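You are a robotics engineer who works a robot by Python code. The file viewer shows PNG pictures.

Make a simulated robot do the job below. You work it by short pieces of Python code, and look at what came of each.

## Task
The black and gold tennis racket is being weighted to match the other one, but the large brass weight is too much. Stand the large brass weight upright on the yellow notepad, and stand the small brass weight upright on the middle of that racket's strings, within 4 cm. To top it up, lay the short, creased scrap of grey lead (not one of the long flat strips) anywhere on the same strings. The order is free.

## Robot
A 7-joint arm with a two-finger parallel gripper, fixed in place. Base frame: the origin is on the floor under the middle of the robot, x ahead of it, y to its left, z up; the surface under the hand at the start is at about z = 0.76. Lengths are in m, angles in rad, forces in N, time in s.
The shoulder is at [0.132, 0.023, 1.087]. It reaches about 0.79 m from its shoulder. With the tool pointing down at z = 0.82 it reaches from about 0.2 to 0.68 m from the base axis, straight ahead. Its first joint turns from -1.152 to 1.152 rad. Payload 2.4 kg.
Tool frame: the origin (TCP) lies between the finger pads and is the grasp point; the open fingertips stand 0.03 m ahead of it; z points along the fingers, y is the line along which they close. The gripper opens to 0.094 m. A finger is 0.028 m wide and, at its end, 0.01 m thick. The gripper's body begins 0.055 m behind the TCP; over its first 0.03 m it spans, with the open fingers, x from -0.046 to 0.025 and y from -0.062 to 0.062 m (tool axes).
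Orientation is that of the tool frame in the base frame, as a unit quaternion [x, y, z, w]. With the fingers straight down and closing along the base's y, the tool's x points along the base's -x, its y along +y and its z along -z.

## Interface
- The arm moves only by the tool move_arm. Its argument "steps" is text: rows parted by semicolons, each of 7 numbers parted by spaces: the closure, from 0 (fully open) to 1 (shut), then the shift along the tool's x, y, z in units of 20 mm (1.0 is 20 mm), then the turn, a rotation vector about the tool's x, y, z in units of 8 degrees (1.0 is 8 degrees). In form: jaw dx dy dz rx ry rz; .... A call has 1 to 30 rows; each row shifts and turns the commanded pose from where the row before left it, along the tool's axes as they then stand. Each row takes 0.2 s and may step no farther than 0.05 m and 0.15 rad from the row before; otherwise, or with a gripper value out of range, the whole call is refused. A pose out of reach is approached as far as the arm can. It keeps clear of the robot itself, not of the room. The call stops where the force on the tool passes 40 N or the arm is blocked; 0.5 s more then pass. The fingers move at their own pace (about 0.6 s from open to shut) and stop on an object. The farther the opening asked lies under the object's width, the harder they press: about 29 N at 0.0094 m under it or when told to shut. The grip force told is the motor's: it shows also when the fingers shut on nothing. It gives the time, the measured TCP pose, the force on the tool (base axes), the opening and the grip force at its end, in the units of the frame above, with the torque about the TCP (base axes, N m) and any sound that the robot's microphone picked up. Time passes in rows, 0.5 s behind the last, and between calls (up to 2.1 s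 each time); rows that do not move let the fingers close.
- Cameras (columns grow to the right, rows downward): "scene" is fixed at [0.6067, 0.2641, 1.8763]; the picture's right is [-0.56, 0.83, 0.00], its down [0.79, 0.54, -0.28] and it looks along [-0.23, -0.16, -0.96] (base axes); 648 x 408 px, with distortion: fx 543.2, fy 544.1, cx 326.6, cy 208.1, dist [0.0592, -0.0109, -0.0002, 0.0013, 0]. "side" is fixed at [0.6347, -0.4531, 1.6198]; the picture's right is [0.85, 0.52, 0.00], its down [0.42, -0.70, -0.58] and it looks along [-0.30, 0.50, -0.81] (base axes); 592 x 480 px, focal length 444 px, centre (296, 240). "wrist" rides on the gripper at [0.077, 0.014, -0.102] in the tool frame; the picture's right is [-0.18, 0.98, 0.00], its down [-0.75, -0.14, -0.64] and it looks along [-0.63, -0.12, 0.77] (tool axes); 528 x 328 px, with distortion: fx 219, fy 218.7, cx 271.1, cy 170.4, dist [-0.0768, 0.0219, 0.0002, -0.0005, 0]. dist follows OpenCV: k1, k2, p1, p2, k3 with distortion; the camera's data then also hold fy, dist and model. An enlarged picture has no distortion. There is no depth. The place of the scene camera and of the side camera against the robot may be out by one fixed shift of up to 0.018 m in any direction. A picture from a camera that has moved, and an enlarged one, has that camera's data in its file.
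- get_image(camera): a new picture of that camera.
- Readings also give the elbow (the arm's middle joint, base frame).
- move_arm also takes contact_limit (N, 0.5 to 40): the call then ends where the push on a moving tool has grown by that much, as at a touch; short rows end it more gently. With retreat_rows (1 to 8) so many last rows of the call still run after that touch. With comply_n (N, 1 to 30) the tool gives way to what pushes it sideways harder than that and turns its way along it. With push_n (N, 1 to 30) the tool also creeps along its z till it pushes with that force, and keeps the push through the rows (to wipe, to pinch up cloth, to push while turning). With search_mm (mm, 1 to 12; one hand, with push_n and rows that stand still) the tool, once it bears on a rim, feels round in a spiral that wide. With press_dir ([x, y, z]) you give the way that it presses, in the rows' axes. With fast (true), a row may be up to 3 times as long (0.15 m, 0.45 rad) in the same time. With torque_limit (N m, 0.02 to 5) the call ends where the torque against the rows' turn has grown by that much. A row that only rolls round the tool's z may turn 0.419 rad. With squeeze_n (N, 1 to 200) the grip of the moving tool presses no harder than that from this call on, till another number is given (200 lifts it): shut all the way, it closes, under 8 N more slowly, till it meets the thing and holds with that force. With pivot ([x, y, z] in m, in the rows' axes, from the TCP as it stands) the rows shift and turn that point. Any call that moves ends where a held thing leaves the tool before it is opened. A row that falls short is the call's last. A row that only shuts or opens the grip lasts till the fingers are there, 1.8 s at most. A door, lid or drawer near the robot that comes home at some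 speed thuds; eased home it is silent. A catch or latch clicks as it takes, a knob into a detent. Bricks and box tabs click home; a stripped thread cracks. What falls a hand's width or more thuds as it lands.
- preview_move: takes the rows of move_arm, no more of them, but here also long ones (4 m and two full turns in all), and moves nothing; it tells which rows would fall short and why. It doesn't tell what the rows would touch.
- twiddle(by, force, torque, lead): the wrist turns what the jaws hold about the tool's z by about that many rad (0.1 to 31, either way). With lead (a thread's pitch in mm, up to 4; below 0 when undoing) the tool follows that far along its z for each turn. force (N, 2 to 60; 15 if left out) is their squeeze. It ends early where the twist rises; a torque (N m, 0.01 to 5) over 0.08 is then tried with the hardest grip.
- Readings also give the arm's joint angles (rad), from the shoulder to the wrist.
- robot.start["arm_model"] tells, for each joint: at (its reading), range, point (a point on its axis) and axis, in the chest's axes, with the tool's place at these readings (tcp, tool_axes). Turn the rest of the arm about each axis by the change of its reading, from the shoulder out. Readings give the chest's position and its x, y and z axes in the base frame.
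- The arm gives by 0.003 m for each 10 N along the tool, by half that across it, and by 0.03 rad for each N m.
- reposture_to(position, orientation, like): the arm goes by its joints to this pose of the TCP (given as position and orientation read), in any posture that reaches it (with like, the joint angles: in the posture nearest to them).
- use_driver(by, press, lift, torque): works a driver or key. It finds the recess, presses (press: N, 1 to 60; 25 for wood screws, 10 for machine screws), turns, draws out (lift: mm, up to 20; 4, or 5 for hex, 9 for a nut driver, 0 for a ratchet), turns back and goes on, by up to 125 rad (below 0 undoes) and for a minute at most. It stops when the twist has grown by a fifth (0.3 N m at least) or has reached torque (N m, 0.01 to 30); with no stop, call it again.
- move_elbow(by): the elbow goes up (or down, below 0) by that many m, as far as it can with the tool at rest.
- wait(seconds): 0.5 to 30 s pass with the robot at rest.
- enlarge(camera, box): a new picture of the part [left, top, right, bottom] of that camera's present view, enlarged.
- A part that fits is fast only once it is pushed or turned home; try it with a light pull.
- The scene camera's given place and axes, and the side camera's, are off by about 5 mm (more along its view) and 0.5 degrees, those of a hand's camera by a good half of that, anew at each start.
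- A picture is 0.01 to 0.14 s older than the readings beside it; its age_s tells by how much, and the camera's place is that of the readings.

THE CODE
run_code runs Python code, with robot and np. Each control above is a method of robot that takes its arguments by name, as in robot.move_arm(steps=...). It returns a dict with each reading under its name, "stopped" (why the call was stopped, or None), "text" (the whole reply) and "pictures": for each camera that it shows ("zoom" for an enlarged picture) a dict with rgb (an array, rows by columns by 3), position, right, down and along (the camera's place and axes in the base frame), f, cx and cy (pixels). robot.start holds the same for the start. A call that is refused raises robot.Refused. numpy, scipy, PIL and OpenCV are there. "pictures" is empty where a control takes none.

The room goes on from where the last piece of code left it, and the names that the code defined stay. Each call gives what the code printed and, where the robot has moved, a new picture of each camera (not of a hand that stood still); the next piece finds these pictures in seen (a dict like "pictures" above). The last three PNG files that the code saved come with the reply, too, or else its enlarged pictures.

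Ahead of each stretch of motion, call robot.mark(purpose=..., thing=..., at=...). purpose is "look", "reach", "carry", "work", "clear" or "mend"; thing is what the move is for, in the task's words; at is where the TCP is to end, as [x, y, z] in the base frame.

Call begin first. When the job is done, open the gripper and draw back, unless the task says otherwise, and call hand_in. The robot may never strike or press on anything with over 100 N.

Request:
begin()

```text
The code runs in /workdir/runs/start0.
clock: 0.0
position: [0.255, 0.3218, 1.0493]
orientation: [0.001, 1.0, 0.001, 0.0]
wrist_force: [-0.3, 0.6, -0.1]
wrist_torque: [-0.01, 0.0, -0.02]
width: 0.0943
gripper_force: 0.1
joint angles: [-0.176, -1.002, 0.251, 1.998, 0.0, 0.894, 1.178]
elbow: [0.1706, 0.1168, 1.395]
chest position: [-0.0005, 0.0007, 1.1192]
chest axes: [[1.0, 0.0, 0.0], [0.0, 1.0, 0.0], [0.0, 0.0, 1.0]]
at 0 s; pictures: scene, wrist, side
```

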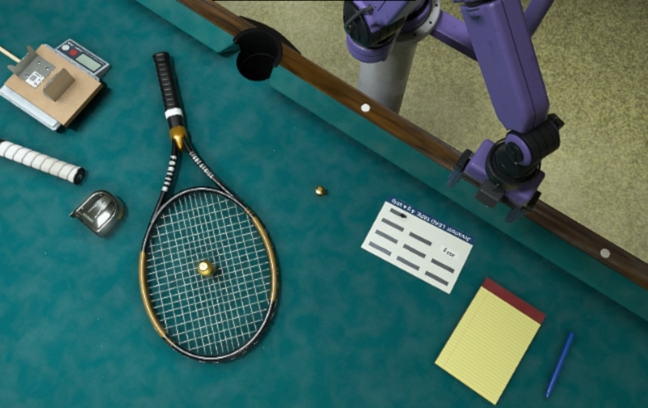

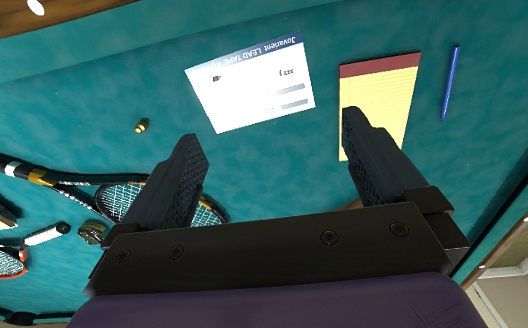

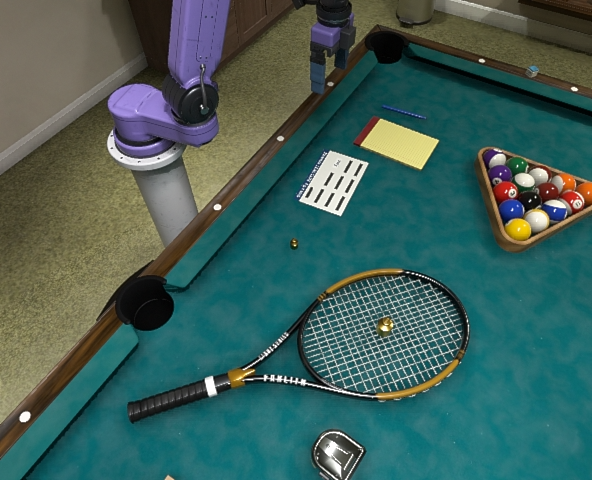

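```python
from PIL import Image
import cv2
print(robot.start.keys())
print(robot.start['arm_model'])
for k,v in robot.start['pictures'].items():
    print(k,{a:b for a,b in v.items() if a!='rgb'})
Z={}
def zoom(cam,box,name):
    r=robot.enlarge(camera=cam,box=box)
    p=r['pictures']['zoom']; Z[name]=p
    Image.fromarray(p['rgb']).save(name+'.png')
    print(name,p['rgb'].shape,{a:b for a,b in p.items() if a!='rgb'})
    return p
zoom('scene',[355,185,485,300],'card_sc')
zoom('side',[285,140,385,225],'card_si')
zoom('wrist',[175,20,325,140],'card_wr')
```

```text
dict_keys(['stopped', 'text', 'clock', 'position', 'orientation', 'wrist_force', 'wrist_torque', 'width', 'gripper_force', 'joint angles', 'elbow', 'chest position', 'chest axes', 'pictures', 'arm_model'])
{'at': [-0.17558, -1.00234, 0.25045, 1.99823, -0.00017, 0.89308, 1.1781], 'range': [[-1.11701, 1.11701], [-2.25147, 2.25147], [-1.46608, 2.05949], [0.03491, 2.56563], [-2.86234, 2.86234], [-2.00713, 2.00713], [-3.00197, 3.00197]], 'point': [[0.0, 0.0, -0.113], [0.1319, 0.0234, -0.033], [0.1319, 0.0234, 0.0], [0.1694, 0.1138, 0.2755], [0.2014, 0.1911, 0.2422], [0.2559, 0.3226, 0.1276], [0.2559, 0.3226, 0.0646]], 'axis': [[0.0, 0.0, -1.0], [0.0, 0.0, -1.0], [-0.9238, 0.3828, 0.0], [-0.9238, 0.3828, 0.0], [0.2981, 0.7196, -0.6272], [-0.9239, 0.3827, -0.0001], [0.0, -0.0002, -1.0]], 'slides': [False, False, False, False, False, False, False], 'tcp': [0.2559, 0.3225, -0.0704], 'tool_axes': [[-1.0, 0.0, 0.0], [0.0, 1.0, -0.0002], [0.0, -0.0002, -1.0]]}
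scene {'position': array([0.6067, 0.2641, 1.8763]), 'right': array([-0.5616,  0.8274,  0.    ]), 'down': array([ 0.7937,  0.5387, -0.2826]), 'along': array([-0.2338, -0.1587, -0.9592]), 'f': 543.2, 'cx': 326.6, 'cy': 208.1, 'fy': 544.1, 'dist': array([ 0.0592, -0.0109, -0.0002,  0.0013,  0.    ]), 'model': 'radial', 'age_s': 0.034}
wrist {'position': array([0.1792, 0.3378, 1.1518]), 'right': array([ 0.1853,  0.9827, -0.001 ]), 'down': array([ 0.7539, -0.1415,  0.6415]), 'along': array([ 0.6302, -0.1196, -0.7671]), 'f': 219.0, 'cx': 271.1, 'cy': 170.4, 'fy': 218.7, 'dist': array([-0.0768,  0.0219,  0.0002, -0.0005,  0.    ]), 'model': 'radial', 'age_s': 0.035}
side {'position': array([ 0.6347, -0.4531,  1.6198]), 'right': array([0.8543, 0.5198, 0.    ]), 'down': array([ 0.4233, -0.6957, -0.5804]), 'along': array([-0.3017,  0.4958, -0.8143]), 'f': 443.6, 'cx': 296.0, 'cy': 240.0, 'age_s': 0.016}
card_sc (411, 648, 3) {'position': array([0.6067, 0.2641, 1.8763]), 'right': array([-0.5616,  0.8274,  0.    ]), 'down': array([ 0.7937,  0.5387, -0.2826]), 'along': array([-0.2338, -0.1587, -0.9592]), 'f': 1946.0, 'cx': -8.8, 'cy': 82.5, 'age_s': 0.034}
card_si (480, 592, 3) {'position': array([ 0.6347, -0.4531,  1.6198]), 'right': array([0.8543, 0.5198, 0.    ]), 'down': array([ 0.4233, -0.6957, -0.5804]), 'along': array([-0.3017,  0.4958, -0.8143]), 'f': 2505.2, 'cx': 75.8, 'cy': 564.7, 'age_s': 0.016}
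card_wr (328, 528, 3) {'position': array([0.1792, 0.3378, 1.1518]), 'right': array([ 0.1853,  0.9827, -0.001 ]), 'down': array([ 0.7539, -0.1415,  0.6415]), 'along': array([ 0.6302, -0.1196, -0.7671]), 'f': 565.9, 'cx': 321.3, 'cy': 407.1, 'age_s': 0.035}
at 0 s; pictures: card_sc.png, card_si.png, card_wr.png
```

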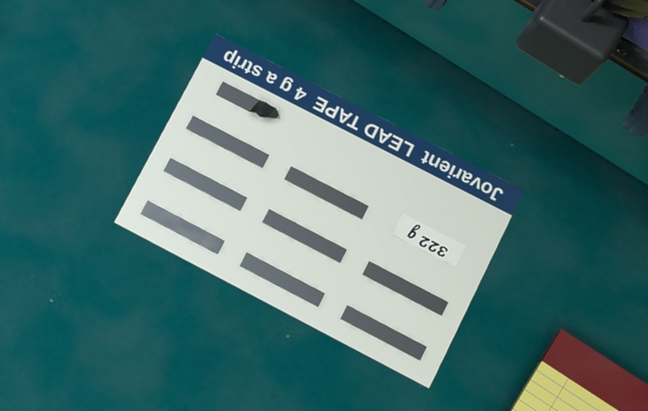

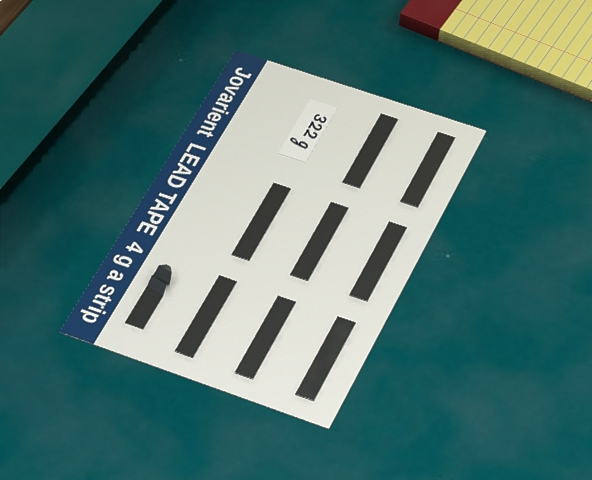

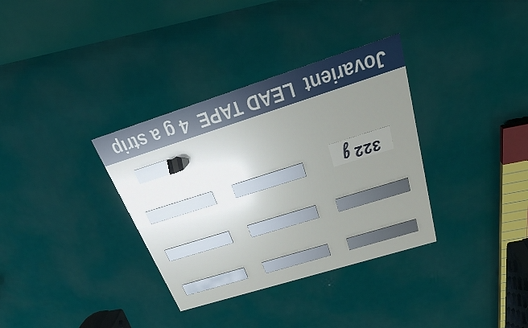

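```python
zoom('scene',[380,198,420,228],'scrap_sc')
zoom('side',[298,180,328,204],'scrap_si')
zoom('wrist',[195,65,235,93],'scrap_wr')
```

```text
scrap_sc (411, 648, 3) {'position': array([0.6067, 0.2641, 1.8763]), 'right': array([-0.5616,  0.8274,  0.    ]), 'down': array([ 0.7937,  0.5387, -0.2826]), 'along': array([-0.2338, -0.1587, -0.9592]), 'f': 7465.0, 'cx': -682.7, 'cy': 137.8, 'age_s': 0.034}
scrap_si (480, 592, 3) {'position': array([ 0.6347, -0.4531,  1.6198]), 'right': array([0.8543, 0.5198, 0.    ]), 'down': array([ 0.4233, -0.6957, -0.5804]), 'along': array([-0.3017,  0.4958, -0.8143]), 'f': 7098.0, 'cx': 24.0, 'cy': 1008.0, 'age_s': 0.016}
scrap_wr (328, 528, 3) {'position': array([0.1792, 0.3378, 1.1518]), 'right': array([ 0.1853,  0.9827, -0.001 ]), 'down': array([ 0.7539, -0.1415,  0.6415]), 'along': array([ 0.6302, -0.1196, -0.7671]), 'f': 2408.5, 'cx': 894.0, 'cy': 1190.8, 'age_s': 0.035}
at 0 s; pictures: scrap_sc.png, scrap_si.png, scrap_wr.png
```

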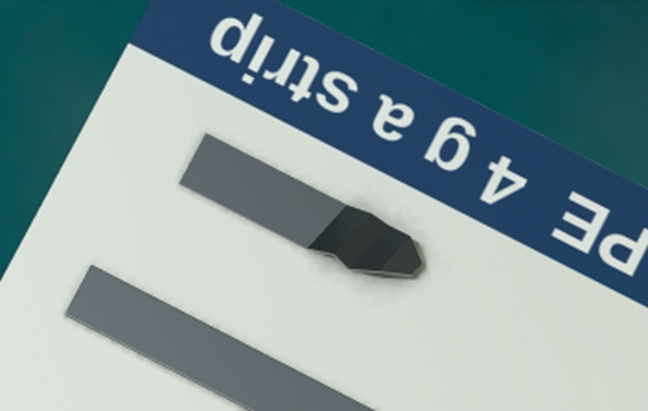

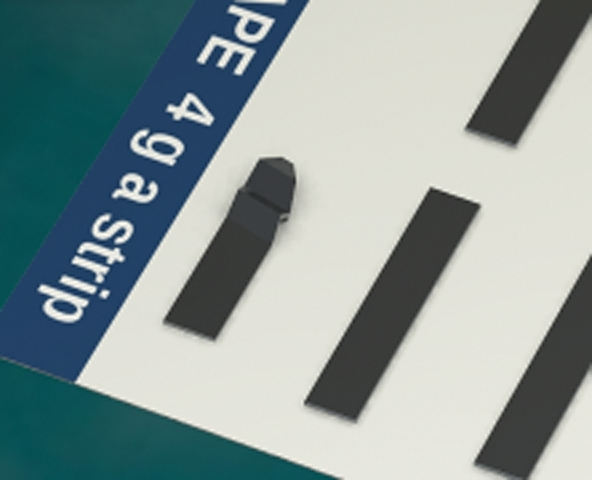

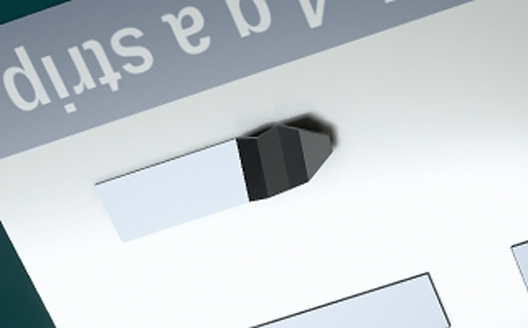

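```python
zoom('scene',[180,250,232,286],'big_sc')
zoom('side',[362,305,410,345],'big_si')
zoom('side',[275,228,313,258],'small_si')
```

```text
big_sc (411, 648, 3) {'position': array([0.6067, 0.2641, 1.8763]), 'right': array([-0.5616,  0.8274,  0.    ]), 'down': array([ 0.7937,  0.5387, -0.2826]), 'along': array([-0.2338, -0.1587, -0.9592]), 'f': 6212.5, 'cx': 1699.1, 'cy': -476.9, 'age_s': 0.034}
big_si (480, 592, 3) {'position': array([ 0.6347, -0.4531,  1.6198]), 'right': array([0.8543, 0.5198, 0.    ]), 'down': array([ 0.4233, -0.6957, -0.5804]), 'along': array([-0.3017,  0.4958, -0.8143]), 'f': 5323.5, 'cx': -784.0, 'cy': -780.0, 'age_s': 0.016}
small_si (480, 592, 3) {'position': array([ 0.6347, -0.4531,  1.6198]), 'right': array([0.8543, 0.5198, 0.    ]), 'down': array([ 0.4233, -0.6957, -0.5804]), 'along': array([-0.3017,  0.4958, -0.8143]), 'f': 6911.2, 'cx': 327.2, 'cy': 193.3, 'age_s': 0.016}
at 0 s; pictures: big_sc.png, big_si.png, small_si.png
```

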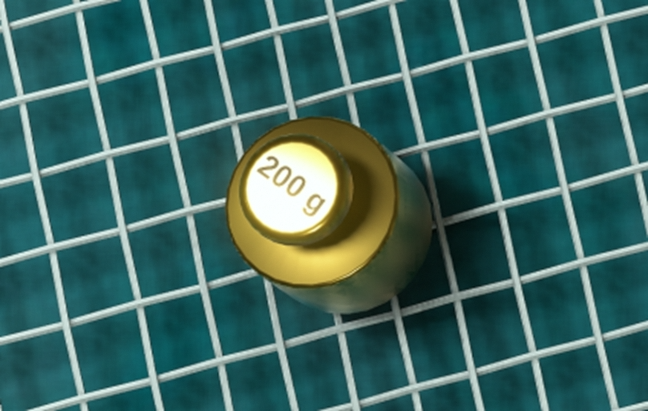

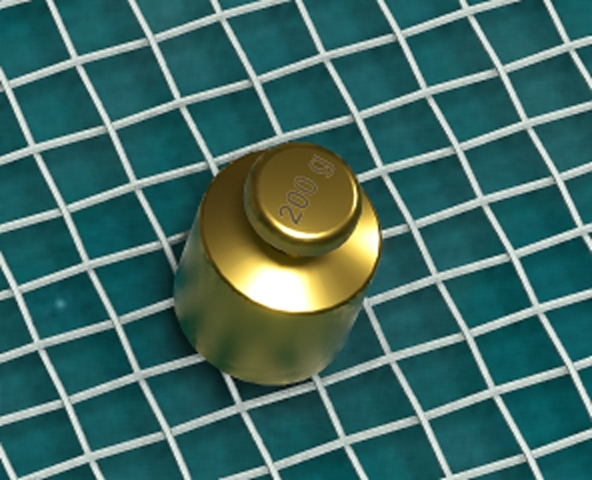

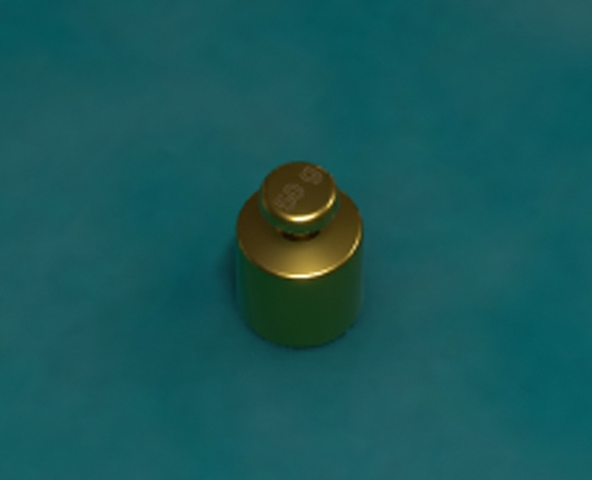

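```python
zoom('scene',[300,177,340,205],'small_sc')
zoom('wrist',[122,112,162,140],'small_wr')
zoom('side',[285,255,480,410],'head_si')
```

```text
small_sc (411, 648, 3) {'position': array([0.6067, 0.2641, 1.8763]), 'right': array([-0.5616,  0.8274,  0.    ]), 'down': array([ 0.7937,  0.5387, -0.2826]), 'along': array([-0.2338, -0.1587, -0.9592]), 'f': 8002.9, 'cx': 420.9, 'cy': 456.6, 'age_s': 0.034}
small_wr (328, 528, 3) {'position': array([0.1792, 0.3378, 1.1518]), 'right': array([ 0.1853,  0.9827, -0.001 ]), 'down': array([ 0.7539, -0.1415,  0.6415]), 'along': array([ 0.6302, -0.1196, -0.7671]), 'f': 2423.1, 'cx': 1734.7, 'cy': 671.6, 'age_s': 0.035}
head_si (480, 592, 3) {'position': array([ 0.6347, -0.4531,  1.6198]), 'right': array([0.8543, 0.5198, 0.    ]), 'down': array([ 0.4233, -0.6957, -0.5804]), 'along': array([-0.3017,  0.4958, -0.8143]), 'f': 1346.8, 'cx': 33.4, 'cy': -40.8, 'age_s': 0.016}
at 0 s; pictures: small_sc.png, small_wr.png, head_si.png
```

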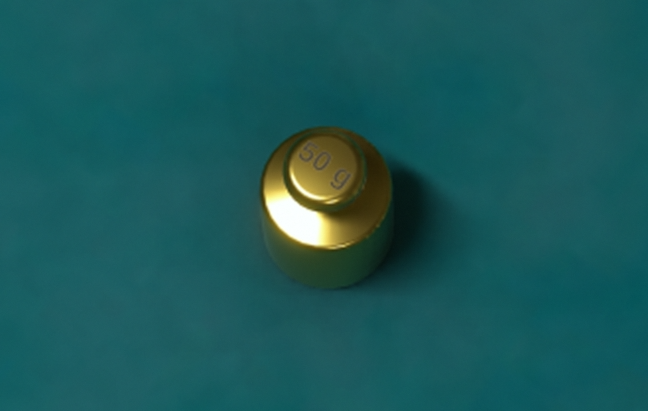

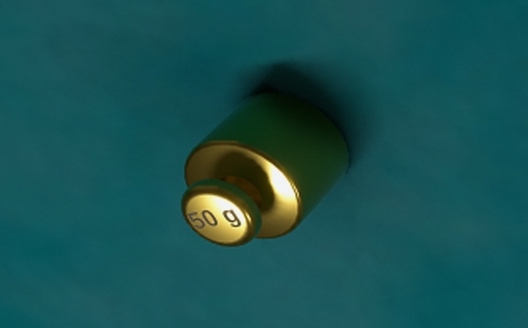

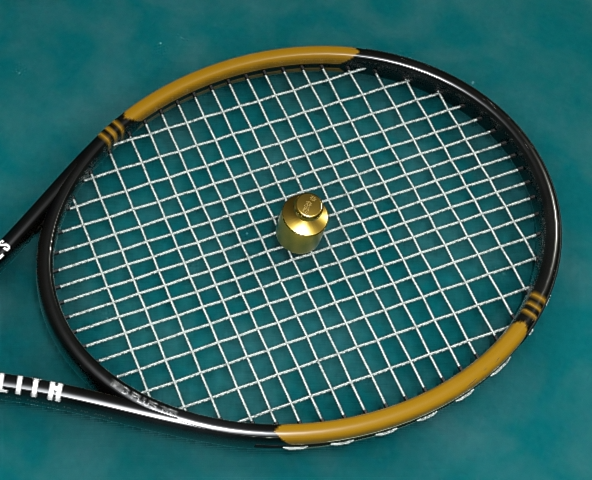

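```python
from scipy.spatial.transform import Rotation as R
from scipy.optimize import least_squares
np.set_printoptions(precision=4,suppress=True,linewidth=150)
def ray(p,u,v):
    fx=p['f']; fy=p.get('fy',fx)
    if 'dist' in p and p['dist'] is not None:
        K=np.array([[fx,0,p['cx']],[0,fy,p['cy']],[0,0,1]])
        x,y=cv2.undistortPoints(np.array([[[u,v]]],float),K,np.array(p['dist']))[0,0]
    else:
        x,y=(u-p['cx'])/fx,(v-p['cy'])/fy
    d=x*np.array(p['right'])+y*np.array(p['down'])+np.array(p['along'])
    return np.array(p['position']),d/np.linalg.norm(d)
def onz(p,u,v,z):
    o,d=ray(p,u,v); return o+d*(z-o[2])/d[2]
def tri(obs):
    A=np.zeros((3,3));b=np.zeros(3);rs=[]
    for p,u,v in obs:
        if isinstance(p,str): p=Z[p]
        o,d=ray(p,u,v); M=np.eye(3)-np.outer(d,d);A+=M;b+=M@o;rs.append((o,M))
    X=np.linalg.solve(A,b)
    return X,np.array([np.linalg.norm(M@(X-o)) for o,M in rs])
def proj(p,X):
    d=np.array(X)-p['position']; x=d@p['right']/(d@p['along']); y=d@p['down']/(d@p['along'])
    if 'dist' in p:
        k1,k2,p1,p2,k3=p['dist']; r2=x*x+y*y; s=1+k1*r2+k2*r2*r2+k3*r2**3
        x,y=x*s+2*p1*x*y+p2*(r2+2*x*x), y*s+p1*(r2+2*y*y)+2*p2*x*y
    return np.array([p['cx']+p['f']*x,p['cy']+p.get('fy',p['f'])*y])
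pts={
'small_top':[('small_sc',325,167),('small_si',299,190),('small_wr',217,219)],
'big_top':[('big_sc',291,187),('big_si',305,189)],
'scrapA':[('scrap_sc',206,133),('scrap_si',164,322),('scrap_wr',95,184)],
'scrapB':[('scrap_sc',180,183),('scrap_si',215,339),('scrap_wr',123,242)],
'scrapC':[('scrap_sc',347,205),('scrap_si',223,222),('scrap_wr',236,139)],
'scrapD':[('scrap_sc',308,248),('scrap_si',272,241),('scrap_wr',250,202)],
'card1':[('card_sc',115,222),('card_si',330,428),('card_wr',182,310)],
'card2':[('card_sc',430,387),('card_si',486,130),('card_wr',436,241)],
'card3':[('card_sc',512,215),('card_si',268,61),('card_wr',405,66)],
'card4':[('card_sc',203,58),('card_si',94,345),('card_wr',104,165)],
}
for k,o in pts.items():
    print(k,*tri(o),'| fixed only',*tri(o[:2]))
    if k[:4] in('card','scra'): print('     z=.76:',[onz(Z[a],u,v,0.76)[:2] for a,u,v in o])
```

```text
small_top [0.3233 0.0506 0.7961] [0.0075 0.0037 0.0063] | fixed only [0.319  0.0499 0.7914] [0.0046 0.0046]
big_top [ 0.5876 -0.0424  0.8251] [0.004 0.004] | fixed only [ 0.5876 -0.0424  0.8251] [0.004 0.004]
scrapA [0.2671 0.1937 0.7706] [0.0073 0.0041 0.0057] | fixed only [0.2621 0.1946 0.7638] [0.0045 0.0045]
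     z=.76: [array([0.2561, 0.1936]), array([0.2653, 0.197 ]), array([0.2752, 0.1915])]
scrapB [0.276  0.1947 0.7709] [0.0071 0.0041 0.0057] | fixed only [0.2711 0.1955 0.764 ] [0.0044 0.0044]
     z=.76: [array([0.2653, 0.1946]), array([0.2741, 0.1982]), array([0.2845, 0.1924])]
scrapC [0.2646 0.2174 0.7705] [0.0073 0.0044 0.006 ] | fixed only [0.259  0.2187 0.7626] [0.0043 0.0043]
     z=.76: [array([0.2537, 0.218 ]), array([0.2626, 0.2203]), array([0.2729, 0.2157])]
scrapD [0.2738 0.2165 0.7718] [0.0069 0.0041 0.0056] | fixed only [0.2689 0.2175 0.7649] [0.0042 0.0042]
     z=.76: [array([0.263 , 0.2167]), array([0.2714, 0.2209]), array([0.2823, 0.2145])]
card1 [0.373  0.1884 0.7694] [0.0065 0.0041 0.0051] | fixed only [0.3699 0.1881 0.7646] [0.0045 0.0045]
     z=.76: [array([0.3644, 0.1872]), array([0.3731, 0.1912]), array([0.3826, 0.1871])]
card2 [0.3524 0.3853 0.7726] [0.0058 0.0043 0.0036] | fixed only [0.3487 0.3887 0.764 ] [0.0037 0.0037]
     z=.76: [array([0.3439, 0.3889]), array([0.3512, 0.3923]), array([0.3623, 0.3875])]
card3 [0.2412 0.3739 0.7718] [0.0071 0.0044 0.0049] | fixed only [0.2354 0.3777 0.7626] [0.0042 0.0042]
     z=.76: [array([0.2301, 0.3775]), array([0.2387, 0.3795]), array([0.2482, 0.3755])]
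card4 [0.261  0.176  0.7691] [0.0073 0.0041 0.0053] | fixed only [0.2561 0.1769 0.7624] [0.0047 0.0047]
     z=.76: [array([0.2505, 0.176 ]), array([0.2601, 0.1783]), array([0.2682, 0.1736])]
at 0 s; pictures: none, as the robot has not moved
```

```python
zoom('scene',[435,130,555,230],'grip_sc')
zoom('side',[290,20,380,100],'grip_si')
zoom('wrist',[0,0,528,328],'grip_wr')
st=robot.start
P0=np.array(st['position']);R0=R.from_quat(st['orientation'])
for nm in ['grip_sc','grip_si','grip_wr']:
    im=cv2.resize(Z[nm]['rgb'],None,fx=2,fy=2,interpolation=cv2.INTER_CUBIC)
    im=(255*(im/255.)**0.6).astype(np.uint8)
    for sy in(-1,1):
        for sx in(-1,1):
            for t in (0,0.01):
                X=P0+R0.apply([sx*0.014,sy*(0.047+t),0.03])
                u=proj(Z[nm],X)*2
                cv2.circle(im,(int(u[0]),int(u[1])),2,(255,0,0),-1)
    Image.fromarray(im).save(nm+'.png')
```

```text
grip_sc (411, 648, 3) {'position': array([0.6067, 0.2641, 1.8763]), 'right': array([-0.5616,  0.8274,  0.    ]), 'down': array([ 0.7937,  0.5387, -0.2826]), 'along': array([-0.2338, -0.1587, -0.9592]), 'f': 2243.1, 'cx': -365.2, 'cy': 320.6, 'age_s': 0.034}
grip_si (480, 592, 3) {'position': array([ 0.6347, -0.4531,  1.6198]), 'right': array([0.8543, 0.5198, 0.    ]), 'down': array([ 0.4233, -0.6957, -0.5804]), 'along': array([-0.3017,  0.4958, -0.8143]), 'f': 2661.7, 'cx': 62.0, 'cy': 1320.0, 'age_s': 0.016}
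grip_wr (328, 528, 3) {'position': array([0.1792, 0.3378, 1.1518]), 'right': array([ 0.1853,  0.9827, -0.001 ]), 'down': array([ 0.7539, -0.1415,  0.6415]), 'along': array([ 0.6302, -0.1196, -0.7671]), 'f': 204.4, 'cx': 270.5, 'cy': 170.5, 'age_s': 0.035}
at 0 s; pictures: grip_sc.png, grip_si.png, grip_wr.png
```

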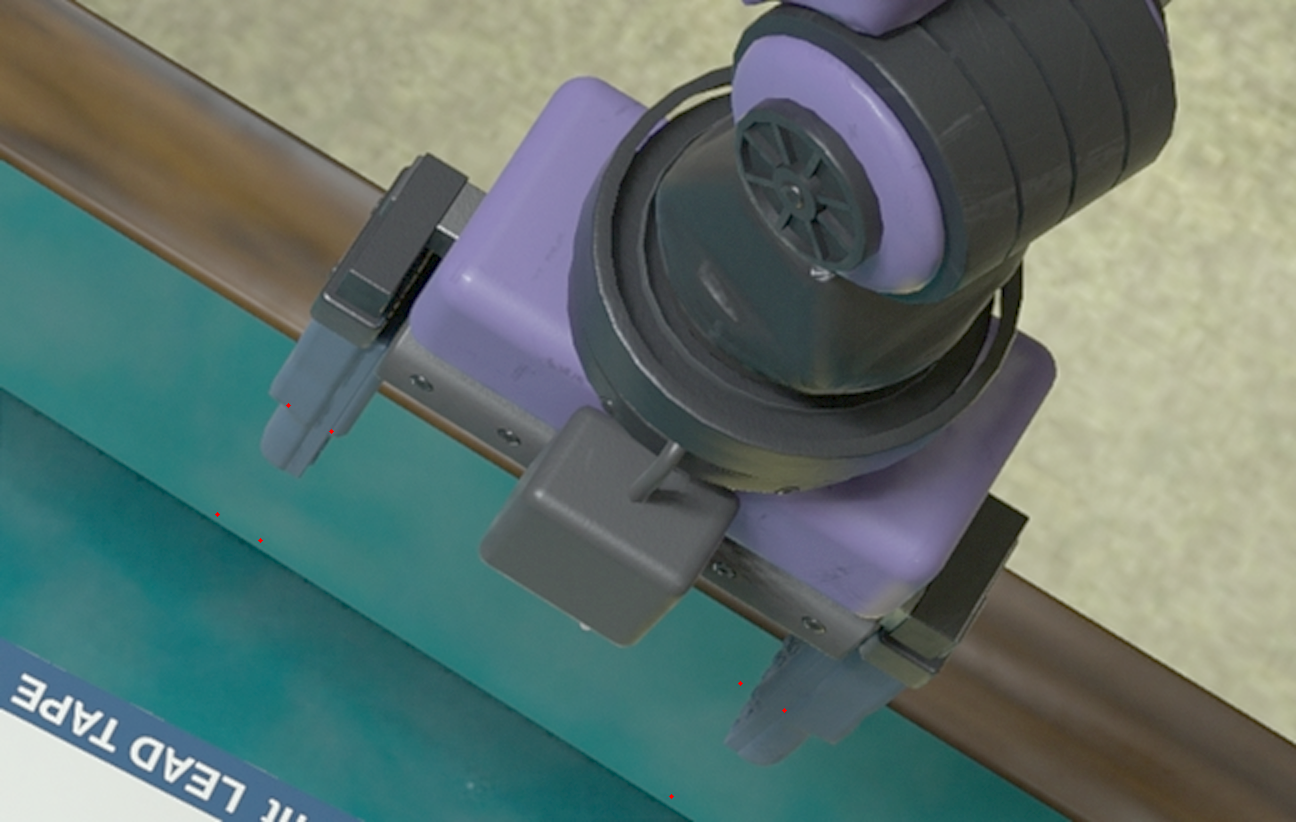

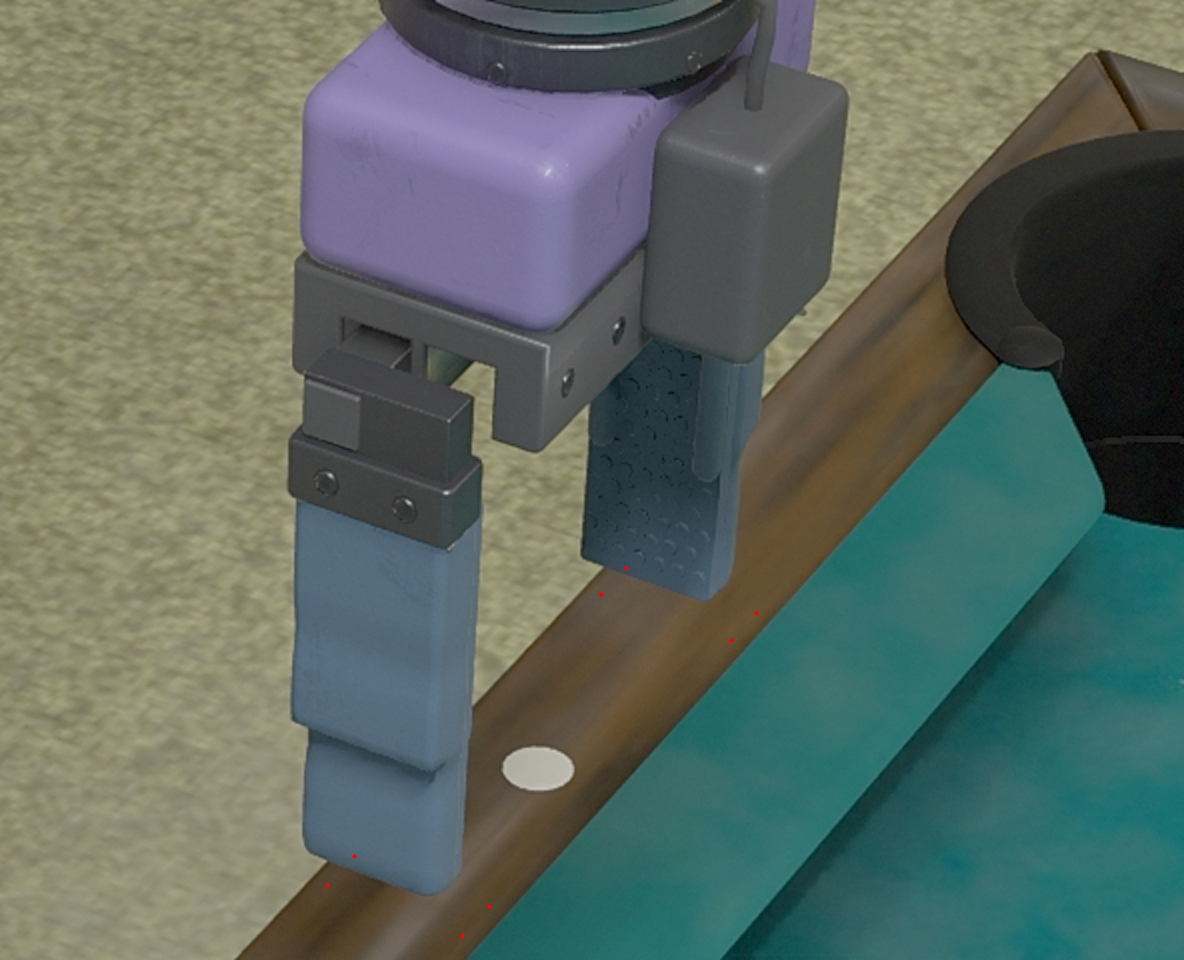

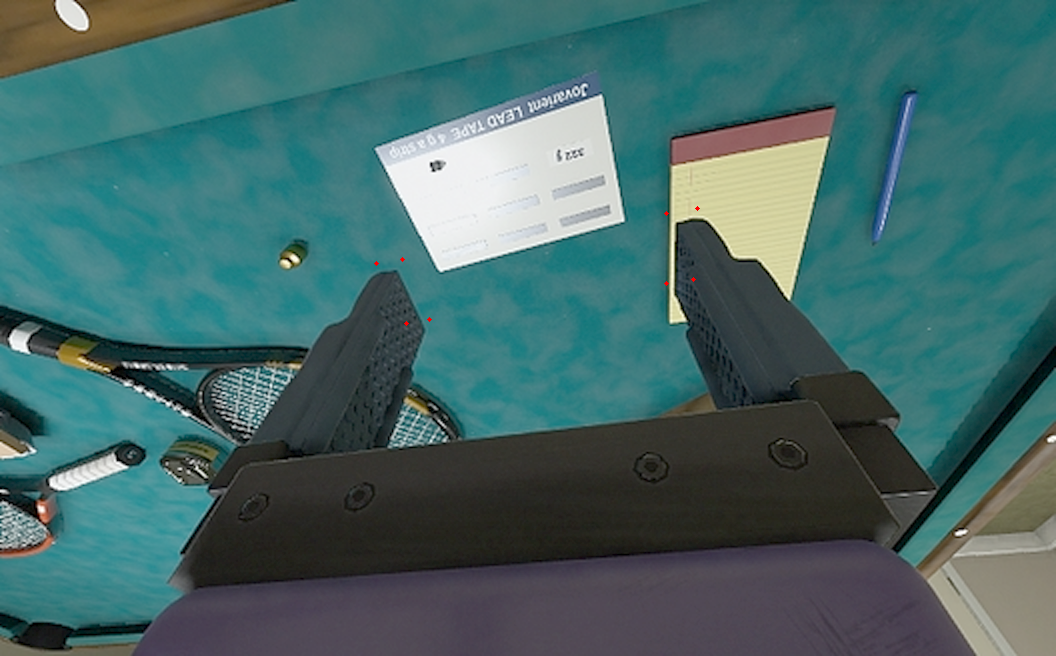

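```python
zoom('scene',[425,240,625,408],'pad_sc')
zoom('side',[320,70,450,175],'pad_si')
zoom('wrist',[325,35,475,170],'pad_wr')
for nm in ['pad_sc','pad_si','pad_wr']:
    Image.fromarray(cv2.resize(Z[nm]['rgb'],None,fx=2,fy=2,interpolation=cv2.INTER_CUBIC)).save(nm+'.png')
```

```text
pad_sc (411, 648, 3) {'position': array([0.6067, 0.2641, 1.8763]), 'right': array([-0.5616,  0.8274,  0.    ]), 'down': array([ 0.7937,  0.5387, -0.2826]), 'along': array([-0.2338, -0.1587, -0.9592]), 'f': 1340.9, 'cx': -153.1, 'cy': -77.4, 'age_s': 0.034}
pad_si (480, 592, 3) {'position': array([ 0.6347, -0.4531,  1.6198]), 'right': array([0.8543, 0.5198, 0.    ]), 'down': array([ 0.4233, -0.6957, -0.5804]), 'along': array([-0.3017,  0.4958, -0.8143]), 'f': 2020.2, 'cx': -109.3, 'cy': 775.1, 'age_s': 0.016}
pad_wr (328, 528, 3) {'position': array([0.1792, 0.3378, 1.1518]), 'right': array([ 0.1853,  0.9827, -0.001 ]), 'down': array([ 0.7539, -0.1415,  0.6415]), 'along': array([ 0.6302, -0.1196, -0.7671]), 'f': 496.7, 'cx': -45.3, 'cy': 329.3, 'age_s': 0.035}
at 0 s; pictures: pad_sc.png, pad_si.png, pad_wr.png
```

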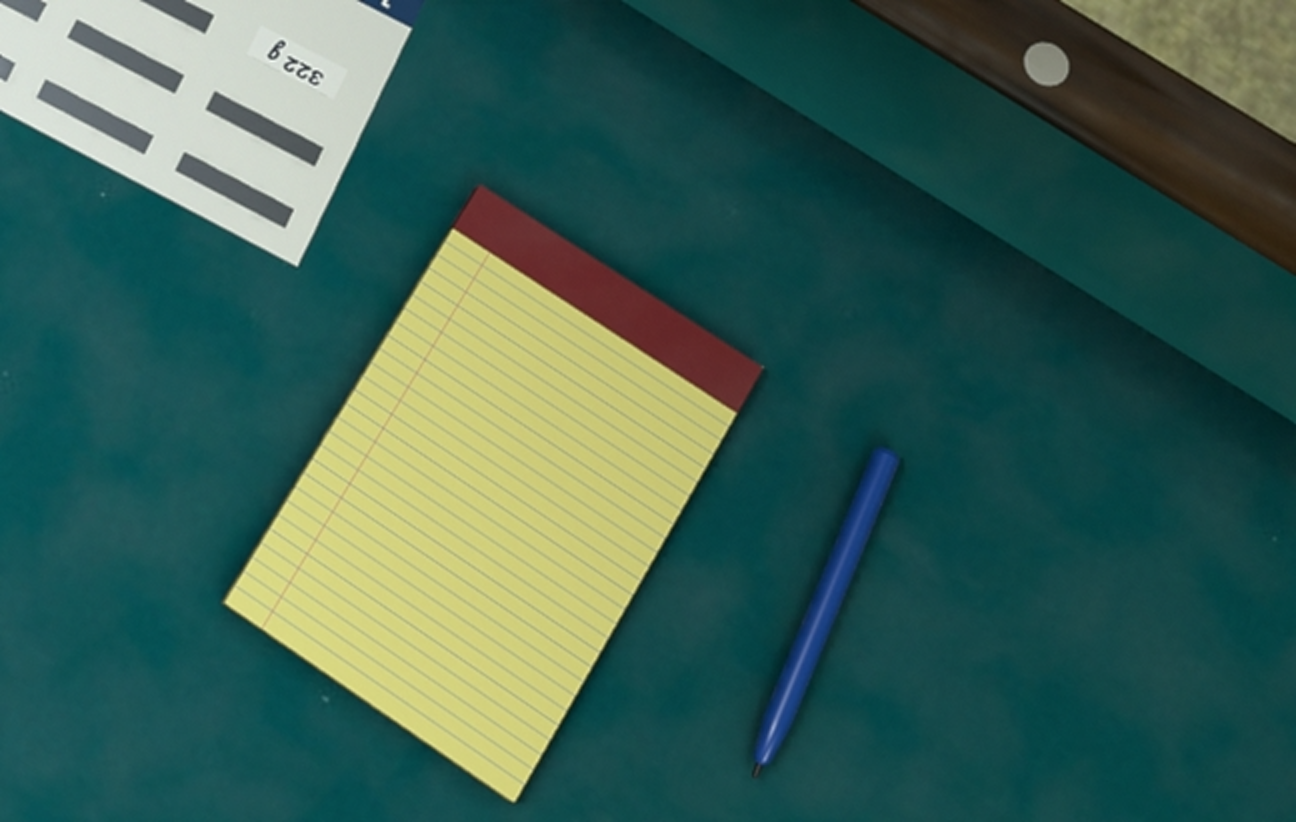

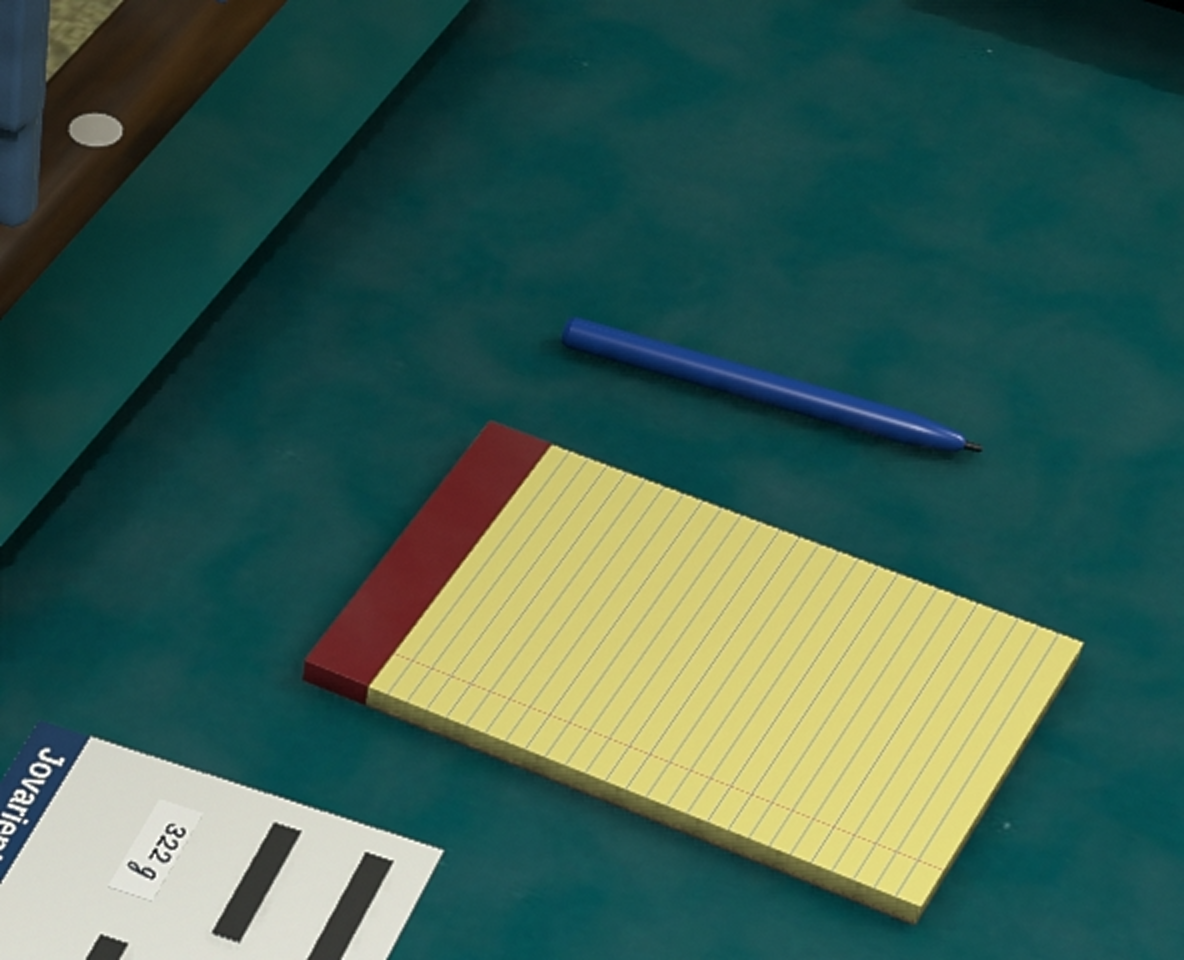

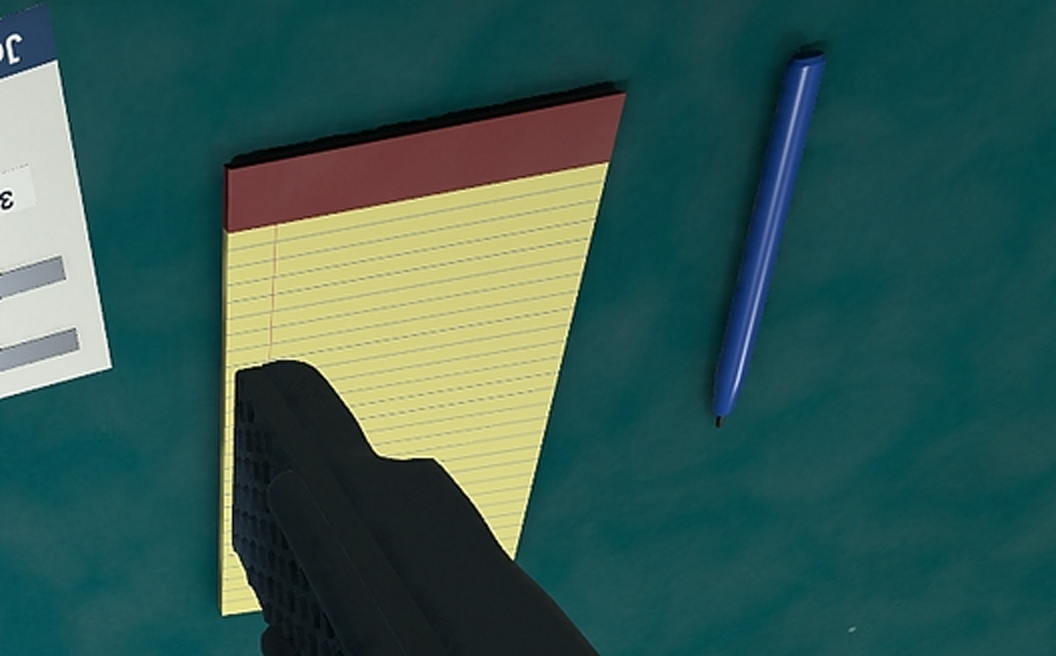

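```python
zoom('wrist',[160,122,230,182],'fl_wr')
zoom('wrist',[325,98,395,158],'fr_wr')
zoom('scene',[125,175,295,372],'head_sc')
def show(nm,s=2,g=1.0,marks=()):
    im=cv2.resize(Z[nm]['rgb'],None,fx=s,fy=s,interpolation=cv2.INTER_CUBIC)
    im=(255*(im/255.)**g).astype(np.uint8)
    for X in marks:
        u=proj(Z[nm],X)*s
        cv2.circle(im,(int(round(u[0])),int(round(u[1]))),2,(255,0,0),-1)
    Image.fromarray(im).save(nm+'.png')
show('fl_wr',2,.55);show('fr_wr',2,.55);show('head_sc',2)
```

```text
fl_wr (328, 528, 3) {'position': array([0.1792, 0.3378, 1.1518]), 'right': array([ 0.1853,  0.9827, -0.001 ]), 'down': array([ 0.7539, -0.1415,  0.6415]), 'along': array([ 0.6302, -0.1196, -0.7671]), 'f': 1172.5, 'cx': 678.3, 'cy': 265.2, 'age_s': 0.035}
fr_wr (328, 528, 3) {'position': array([0.1792, 0.3378, 1.1518]), 'right': array([ 0.1853,  0.9827, -0.001 ]), 'down': array([ 0.7539, -0.1415,  0.6415]), 'along': array([ 0.6302, -0.1196, -0.7671]), 'f': 1153.9, 'cx': -215.9, 'cy': 394.1, 'age_s': 0.035}
head_sc (411, 648, 3) {'position': array([0.6067, 0.2641, 1.8763]), 'right': array([-0.5616,  0.8274,  0.    ]), 'down': array([ 0.7937,  0.5387, -0.2826]), 'along': array([-0.2338, -0.1587, -0.9592]), 'f': 1139.1, 'cx': 566.8, 'cy': 69.1, 'age_s': 0.034}
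at 0 s; pictures: fl_wr.png, fr_wr.png, head_sc.png
```

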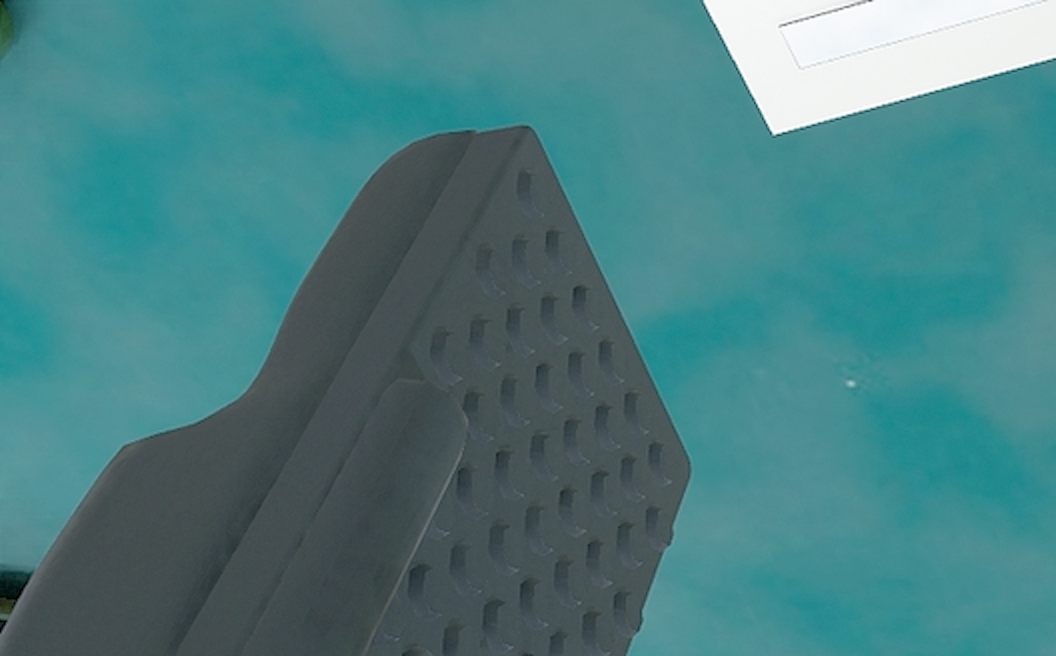

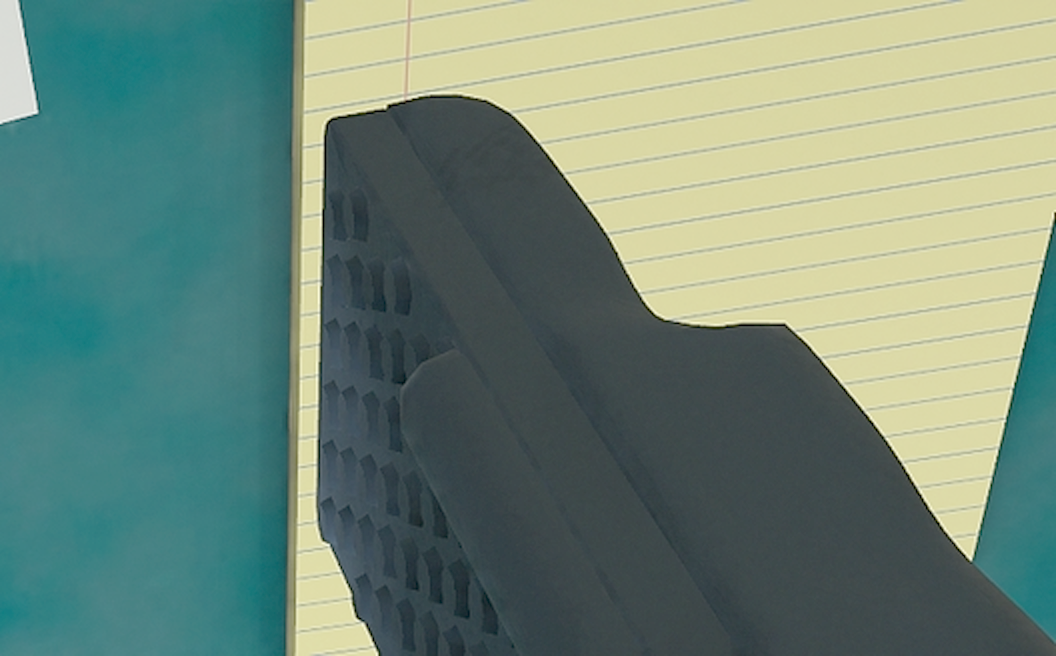

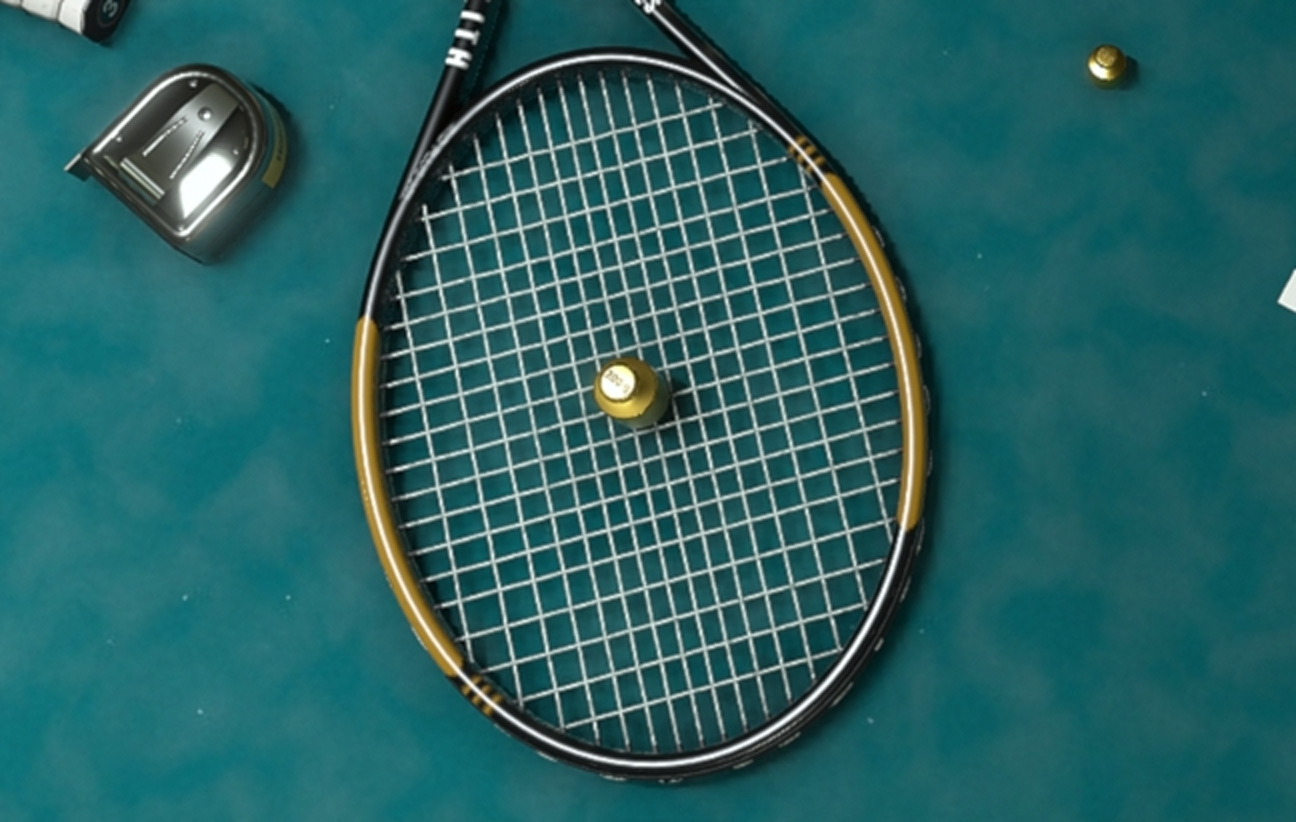

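```python
def h(nm,u,v): return (nm,u/2,v/2)
pts.update({
'pad1':[h('pad_sc',454,229),h('pad_si',369,688),h('pad_wr',228,233)],
'pad2':[h('pad_sc',736,412),h('pad_si',552,445),h('pad_wr',609,162)],
'pad3':[h('pad_sc',224,602),h('pad_si',920,906),h('pad_wr',223,615)],
'pad4':[h('pad_sc',515,801),h('pad_si',1083,643)],
'pen':[h('pad_sc',755,776),h('pad_si',982,448),h('pad_wr',718,427)],
'speck1':[h('pad_sc',325,700),h('pad_si',1007,826)],
'speck2':[('card_sc',288,336),('card_si',448,256),('card_wr',329,286)],
'speck3':[h('head_sc',1233,394),h('fl_wr',851,383)],
'speck4':[h('head_sc',979,256),('head_si',15,71)],
'dot1':[h('pad_sc',1046,63),h('pad_si',96,130)],
})
POSE={}  # tool pose for every picture
for k in Z: POSE[k]=(P0,R0,0.0943)
tips=[(h('fl_wr',531,125),1,-1),(h('fl_wr',692,468),-1,-1),(h('fr_wr',326,119),1,1),(h('fr_wr',318,525),-1,1),
      (h('grip_si',582,556),1,1),(h('grip_si',711,602),-1,1),(h('grip_sc',301,477),-1,-1),(h('grip_sc',724,742),-1,1)]
def kind(nm): return {'sc':0,'si':1,'wr':2}[nm[-2:]]
def corr(nm,c):
    p=dict(Z[nm]);k=kind(nm);dt=c[6*k:6*k+3];dr=c[6*k+3:6*k+6]
    if k==2:
        Rt=POSE[nm][1];dt=Rt.apply(dt);dr=Rt.apply(dr)
    Rr=R.from_rotvec(dr).as_matrix()
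    p['position']=np.array(p['position'])+dt
    for a in('right','down','along'):p[a]=Rr@np.array(p[a])
    return p
def planeof(k):
    if k.startswith('card'):return 0
    if k.startswith('pad'):return 1
    if k.startswith('speck'):return 2
    if k in('scrapA','scrapB','scrapC','scrapD') or k.startswith('strip'):return 3
extra=[]
def BA(verbose=True):
    global C,X3,PL,TP
    names=list(pts);x0=np.concatenate([np.zeros(18),[.761,.77,.76,.762],[.014,.001,.03]]+[tri(pts[k])[0] for k in names])
    def res(x,info=False):
        c=x[:18];pl=x[18:22];tp=x[22:25];X=x[25:].reshape(-1,3);r=[];cams={};inf={}
        def cam(n):
            if n not in cams:cams[n]=corr(n,c)
            return cams[n]
        def e(n,u,v,P):
            p=cam(n);d=np.linalg.norm(P-p['position']);return (proj(p,P)-[u,v])/p['f']*d
        for k,P in zip(names,X):
            es=[e(n,u,v,P) for n,u,v in pts[k]]
            inf[k]=[round(float(np.linalg.norm(a))*1000,2) for a in es]
            for a in es:r+=list(a/0.0004)
            j=planeof(k)
            if j is not None:r.append((P[2]-pl[j])/0.0003)
        for (n,u,v),sx,sy in tips:
            Pt,Rt,w=POSE[n]
            a=e(n,u,v,Pt+Rt.apply([sx*tp[0],sy*(w/2+tp[1]),tp[2]]));r+=list(a/(0.0005 if kind(n)==2 else 0.001));inf[(n,sx,sy)]=np.round(a*1000,2)
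        r+=list(c[0:3]/.012)+list(c[6:9]/.012)+list(c[3:6]/.008)+list(c[9:12]/.008)+list(c[12:15]/.003)+list(c[15:18]/.005)
        r+=list((tp-[.0135,.001,.03])/[.001,.001,.0007])+[(pl[0]-pl[2]-.0007)/.0005]
        D=dict(zip(names,X))
        for f in extra:r+=list(np.atleast_1d(f(c,pl,tp,D)))
        return inf if info else np.array(r)
    s=least_squares(res,x0,loss='soft_l1',f_scale=2,x_scale=0.001)
    C=s.x[:18];PL=s.x[18:22];TP=s.x[22:25];X3=dict(zip(names,s.x[25:].reshape(-1,3)))
    sd=np.sqrt(np.diag(np.linalg.inv(s.jac.T@s.jac)))
    print('C',C.reshape(3,6),'\nplanes',PL,sd[18:22],'tip',TP)
    if verbose:
        inf=res(s.x,True);SD=dict(zip(names,sd[25:].reshape(-1,3)))
        for k in inf:print(k,X3.get(k,''),SD.get(k,''),inf[k])
BA()
```

```text
C [[-0.0329  0.0164 -0.1115 -0.0114 -0.0008  0.005 ]
 [-0.0383  0.0978 -0.069  -0.0105  0.0042 -0.0004]
 [-0.0085 -0.001   0.0199  0.0085  0.0042  0.0017]] 
planes [0.7912 0.7969 0.7907 0.7926] [0.0086 0.0084 0.0086 0.0086] tip [ 0.0123 -0.0045  0.0295]
small_top [0.3195 0.0804 0.8166] [0.0026 0.0089 0.0077] [0.34, 0.12, 0.2]
big_top [0.5556 0.0005 0.8446] [0.0111 0.0119 0.0067] [0.05, 0.05]
scrapA [0.2695 0.2067 0.7926] [0.001  0.0043 0.0086] [0.23, 0.2, 0.17]
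scrapB [0.2774 0.2075 0.7926] [0.0012 0.0043 0.0086] [0.16, 0.1, 0.07]
scrapC [0.2673 0.2276 0.7924] [0.0009 0.0035 0.0086] [0.14, 0.47, 0.29]
scrapD [0.2755 0.2269 0.7927] [0.0011 0.0036 0.0086] [0.27, 0.37, 0.11]
card1 [0.3635 0.202  0.7912] [0.0041 0.0045 0.0086] [0.77, 0.5, 0.53]
card2 [0.3452 0.3769 0.7913] [0.0034 0.0022 0.0086] [0.08, 0.23, 0.23]
card3 [0.2463 0.3665 0.7912] [0.0008 0.0018 0.0086] [0.19, 0.27, 0.05]
card4 [0.264  0.1909 0.7913] [0.0009 0.0049 0.0086] [0.15, 0.68, 0.55]
pad1 [0.3039 0.4158 0.7969] [0.002  0.0036 0.0084] [0.11, 0.08, 0.06]
pad2 [0.304  0.5303 0.7969] [0.0021 0.0077 0.0084] [0.22, 0.05, 0.2]
pad3 [0.461  0.4155 0.7969] [0.0076 0.0036 0.0084] [0.82, 0.28, 0.48]
pad4 [0.4613 0.5298 0.7968] [0.0077 0.0078 0.0084] [0.12, 0.15]
pen [0.4077 0.5939 0.794 ] [0.0058 0.0101 0.0085] [0.14, 0.19, 0.14]
speck1 [0.4686 0.4611 0.7906] [0.0079 0.0053 0.0086] [0.47, 0.5]
speck2 [0.3634 0.3051 0.7909] [0.0041 0.001  0.0086] [0.15, 0.26, 0.37]
speck3 [0.4143 0.1988 0.791 ] [0.006  0.0048 0.0086] [10.44, 1.71]
speck4 [0.3448 0.0256 0.7902] [0.0037 0.011  0.0086] [91.49, 9.64]
dot1 [0.142  0.5557 0.8252] [0.0043 0.0087 0.0075] [0.13, 0.14]
('fl_wr', 1, -1)   [-0.12 -0.21]
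('fl_wr', -1, -1)   [0.03 0.12]
('fr_wr', 1, 1)   [0.23 0.17]
('fr_wr', -1, 1)   [ 0.17 -0.07]
('grip_si', 1, 1)   [-0.34  0.84]
('grip_si', -1, 1)   [-0.15  0.6 ]
('grip_sc', -1, -1)   [-0.74  0.11]
('grip_sc', -1, 1)   [0.29 0.17]
at 0 s; pictures: none, as the robot has not moved
```

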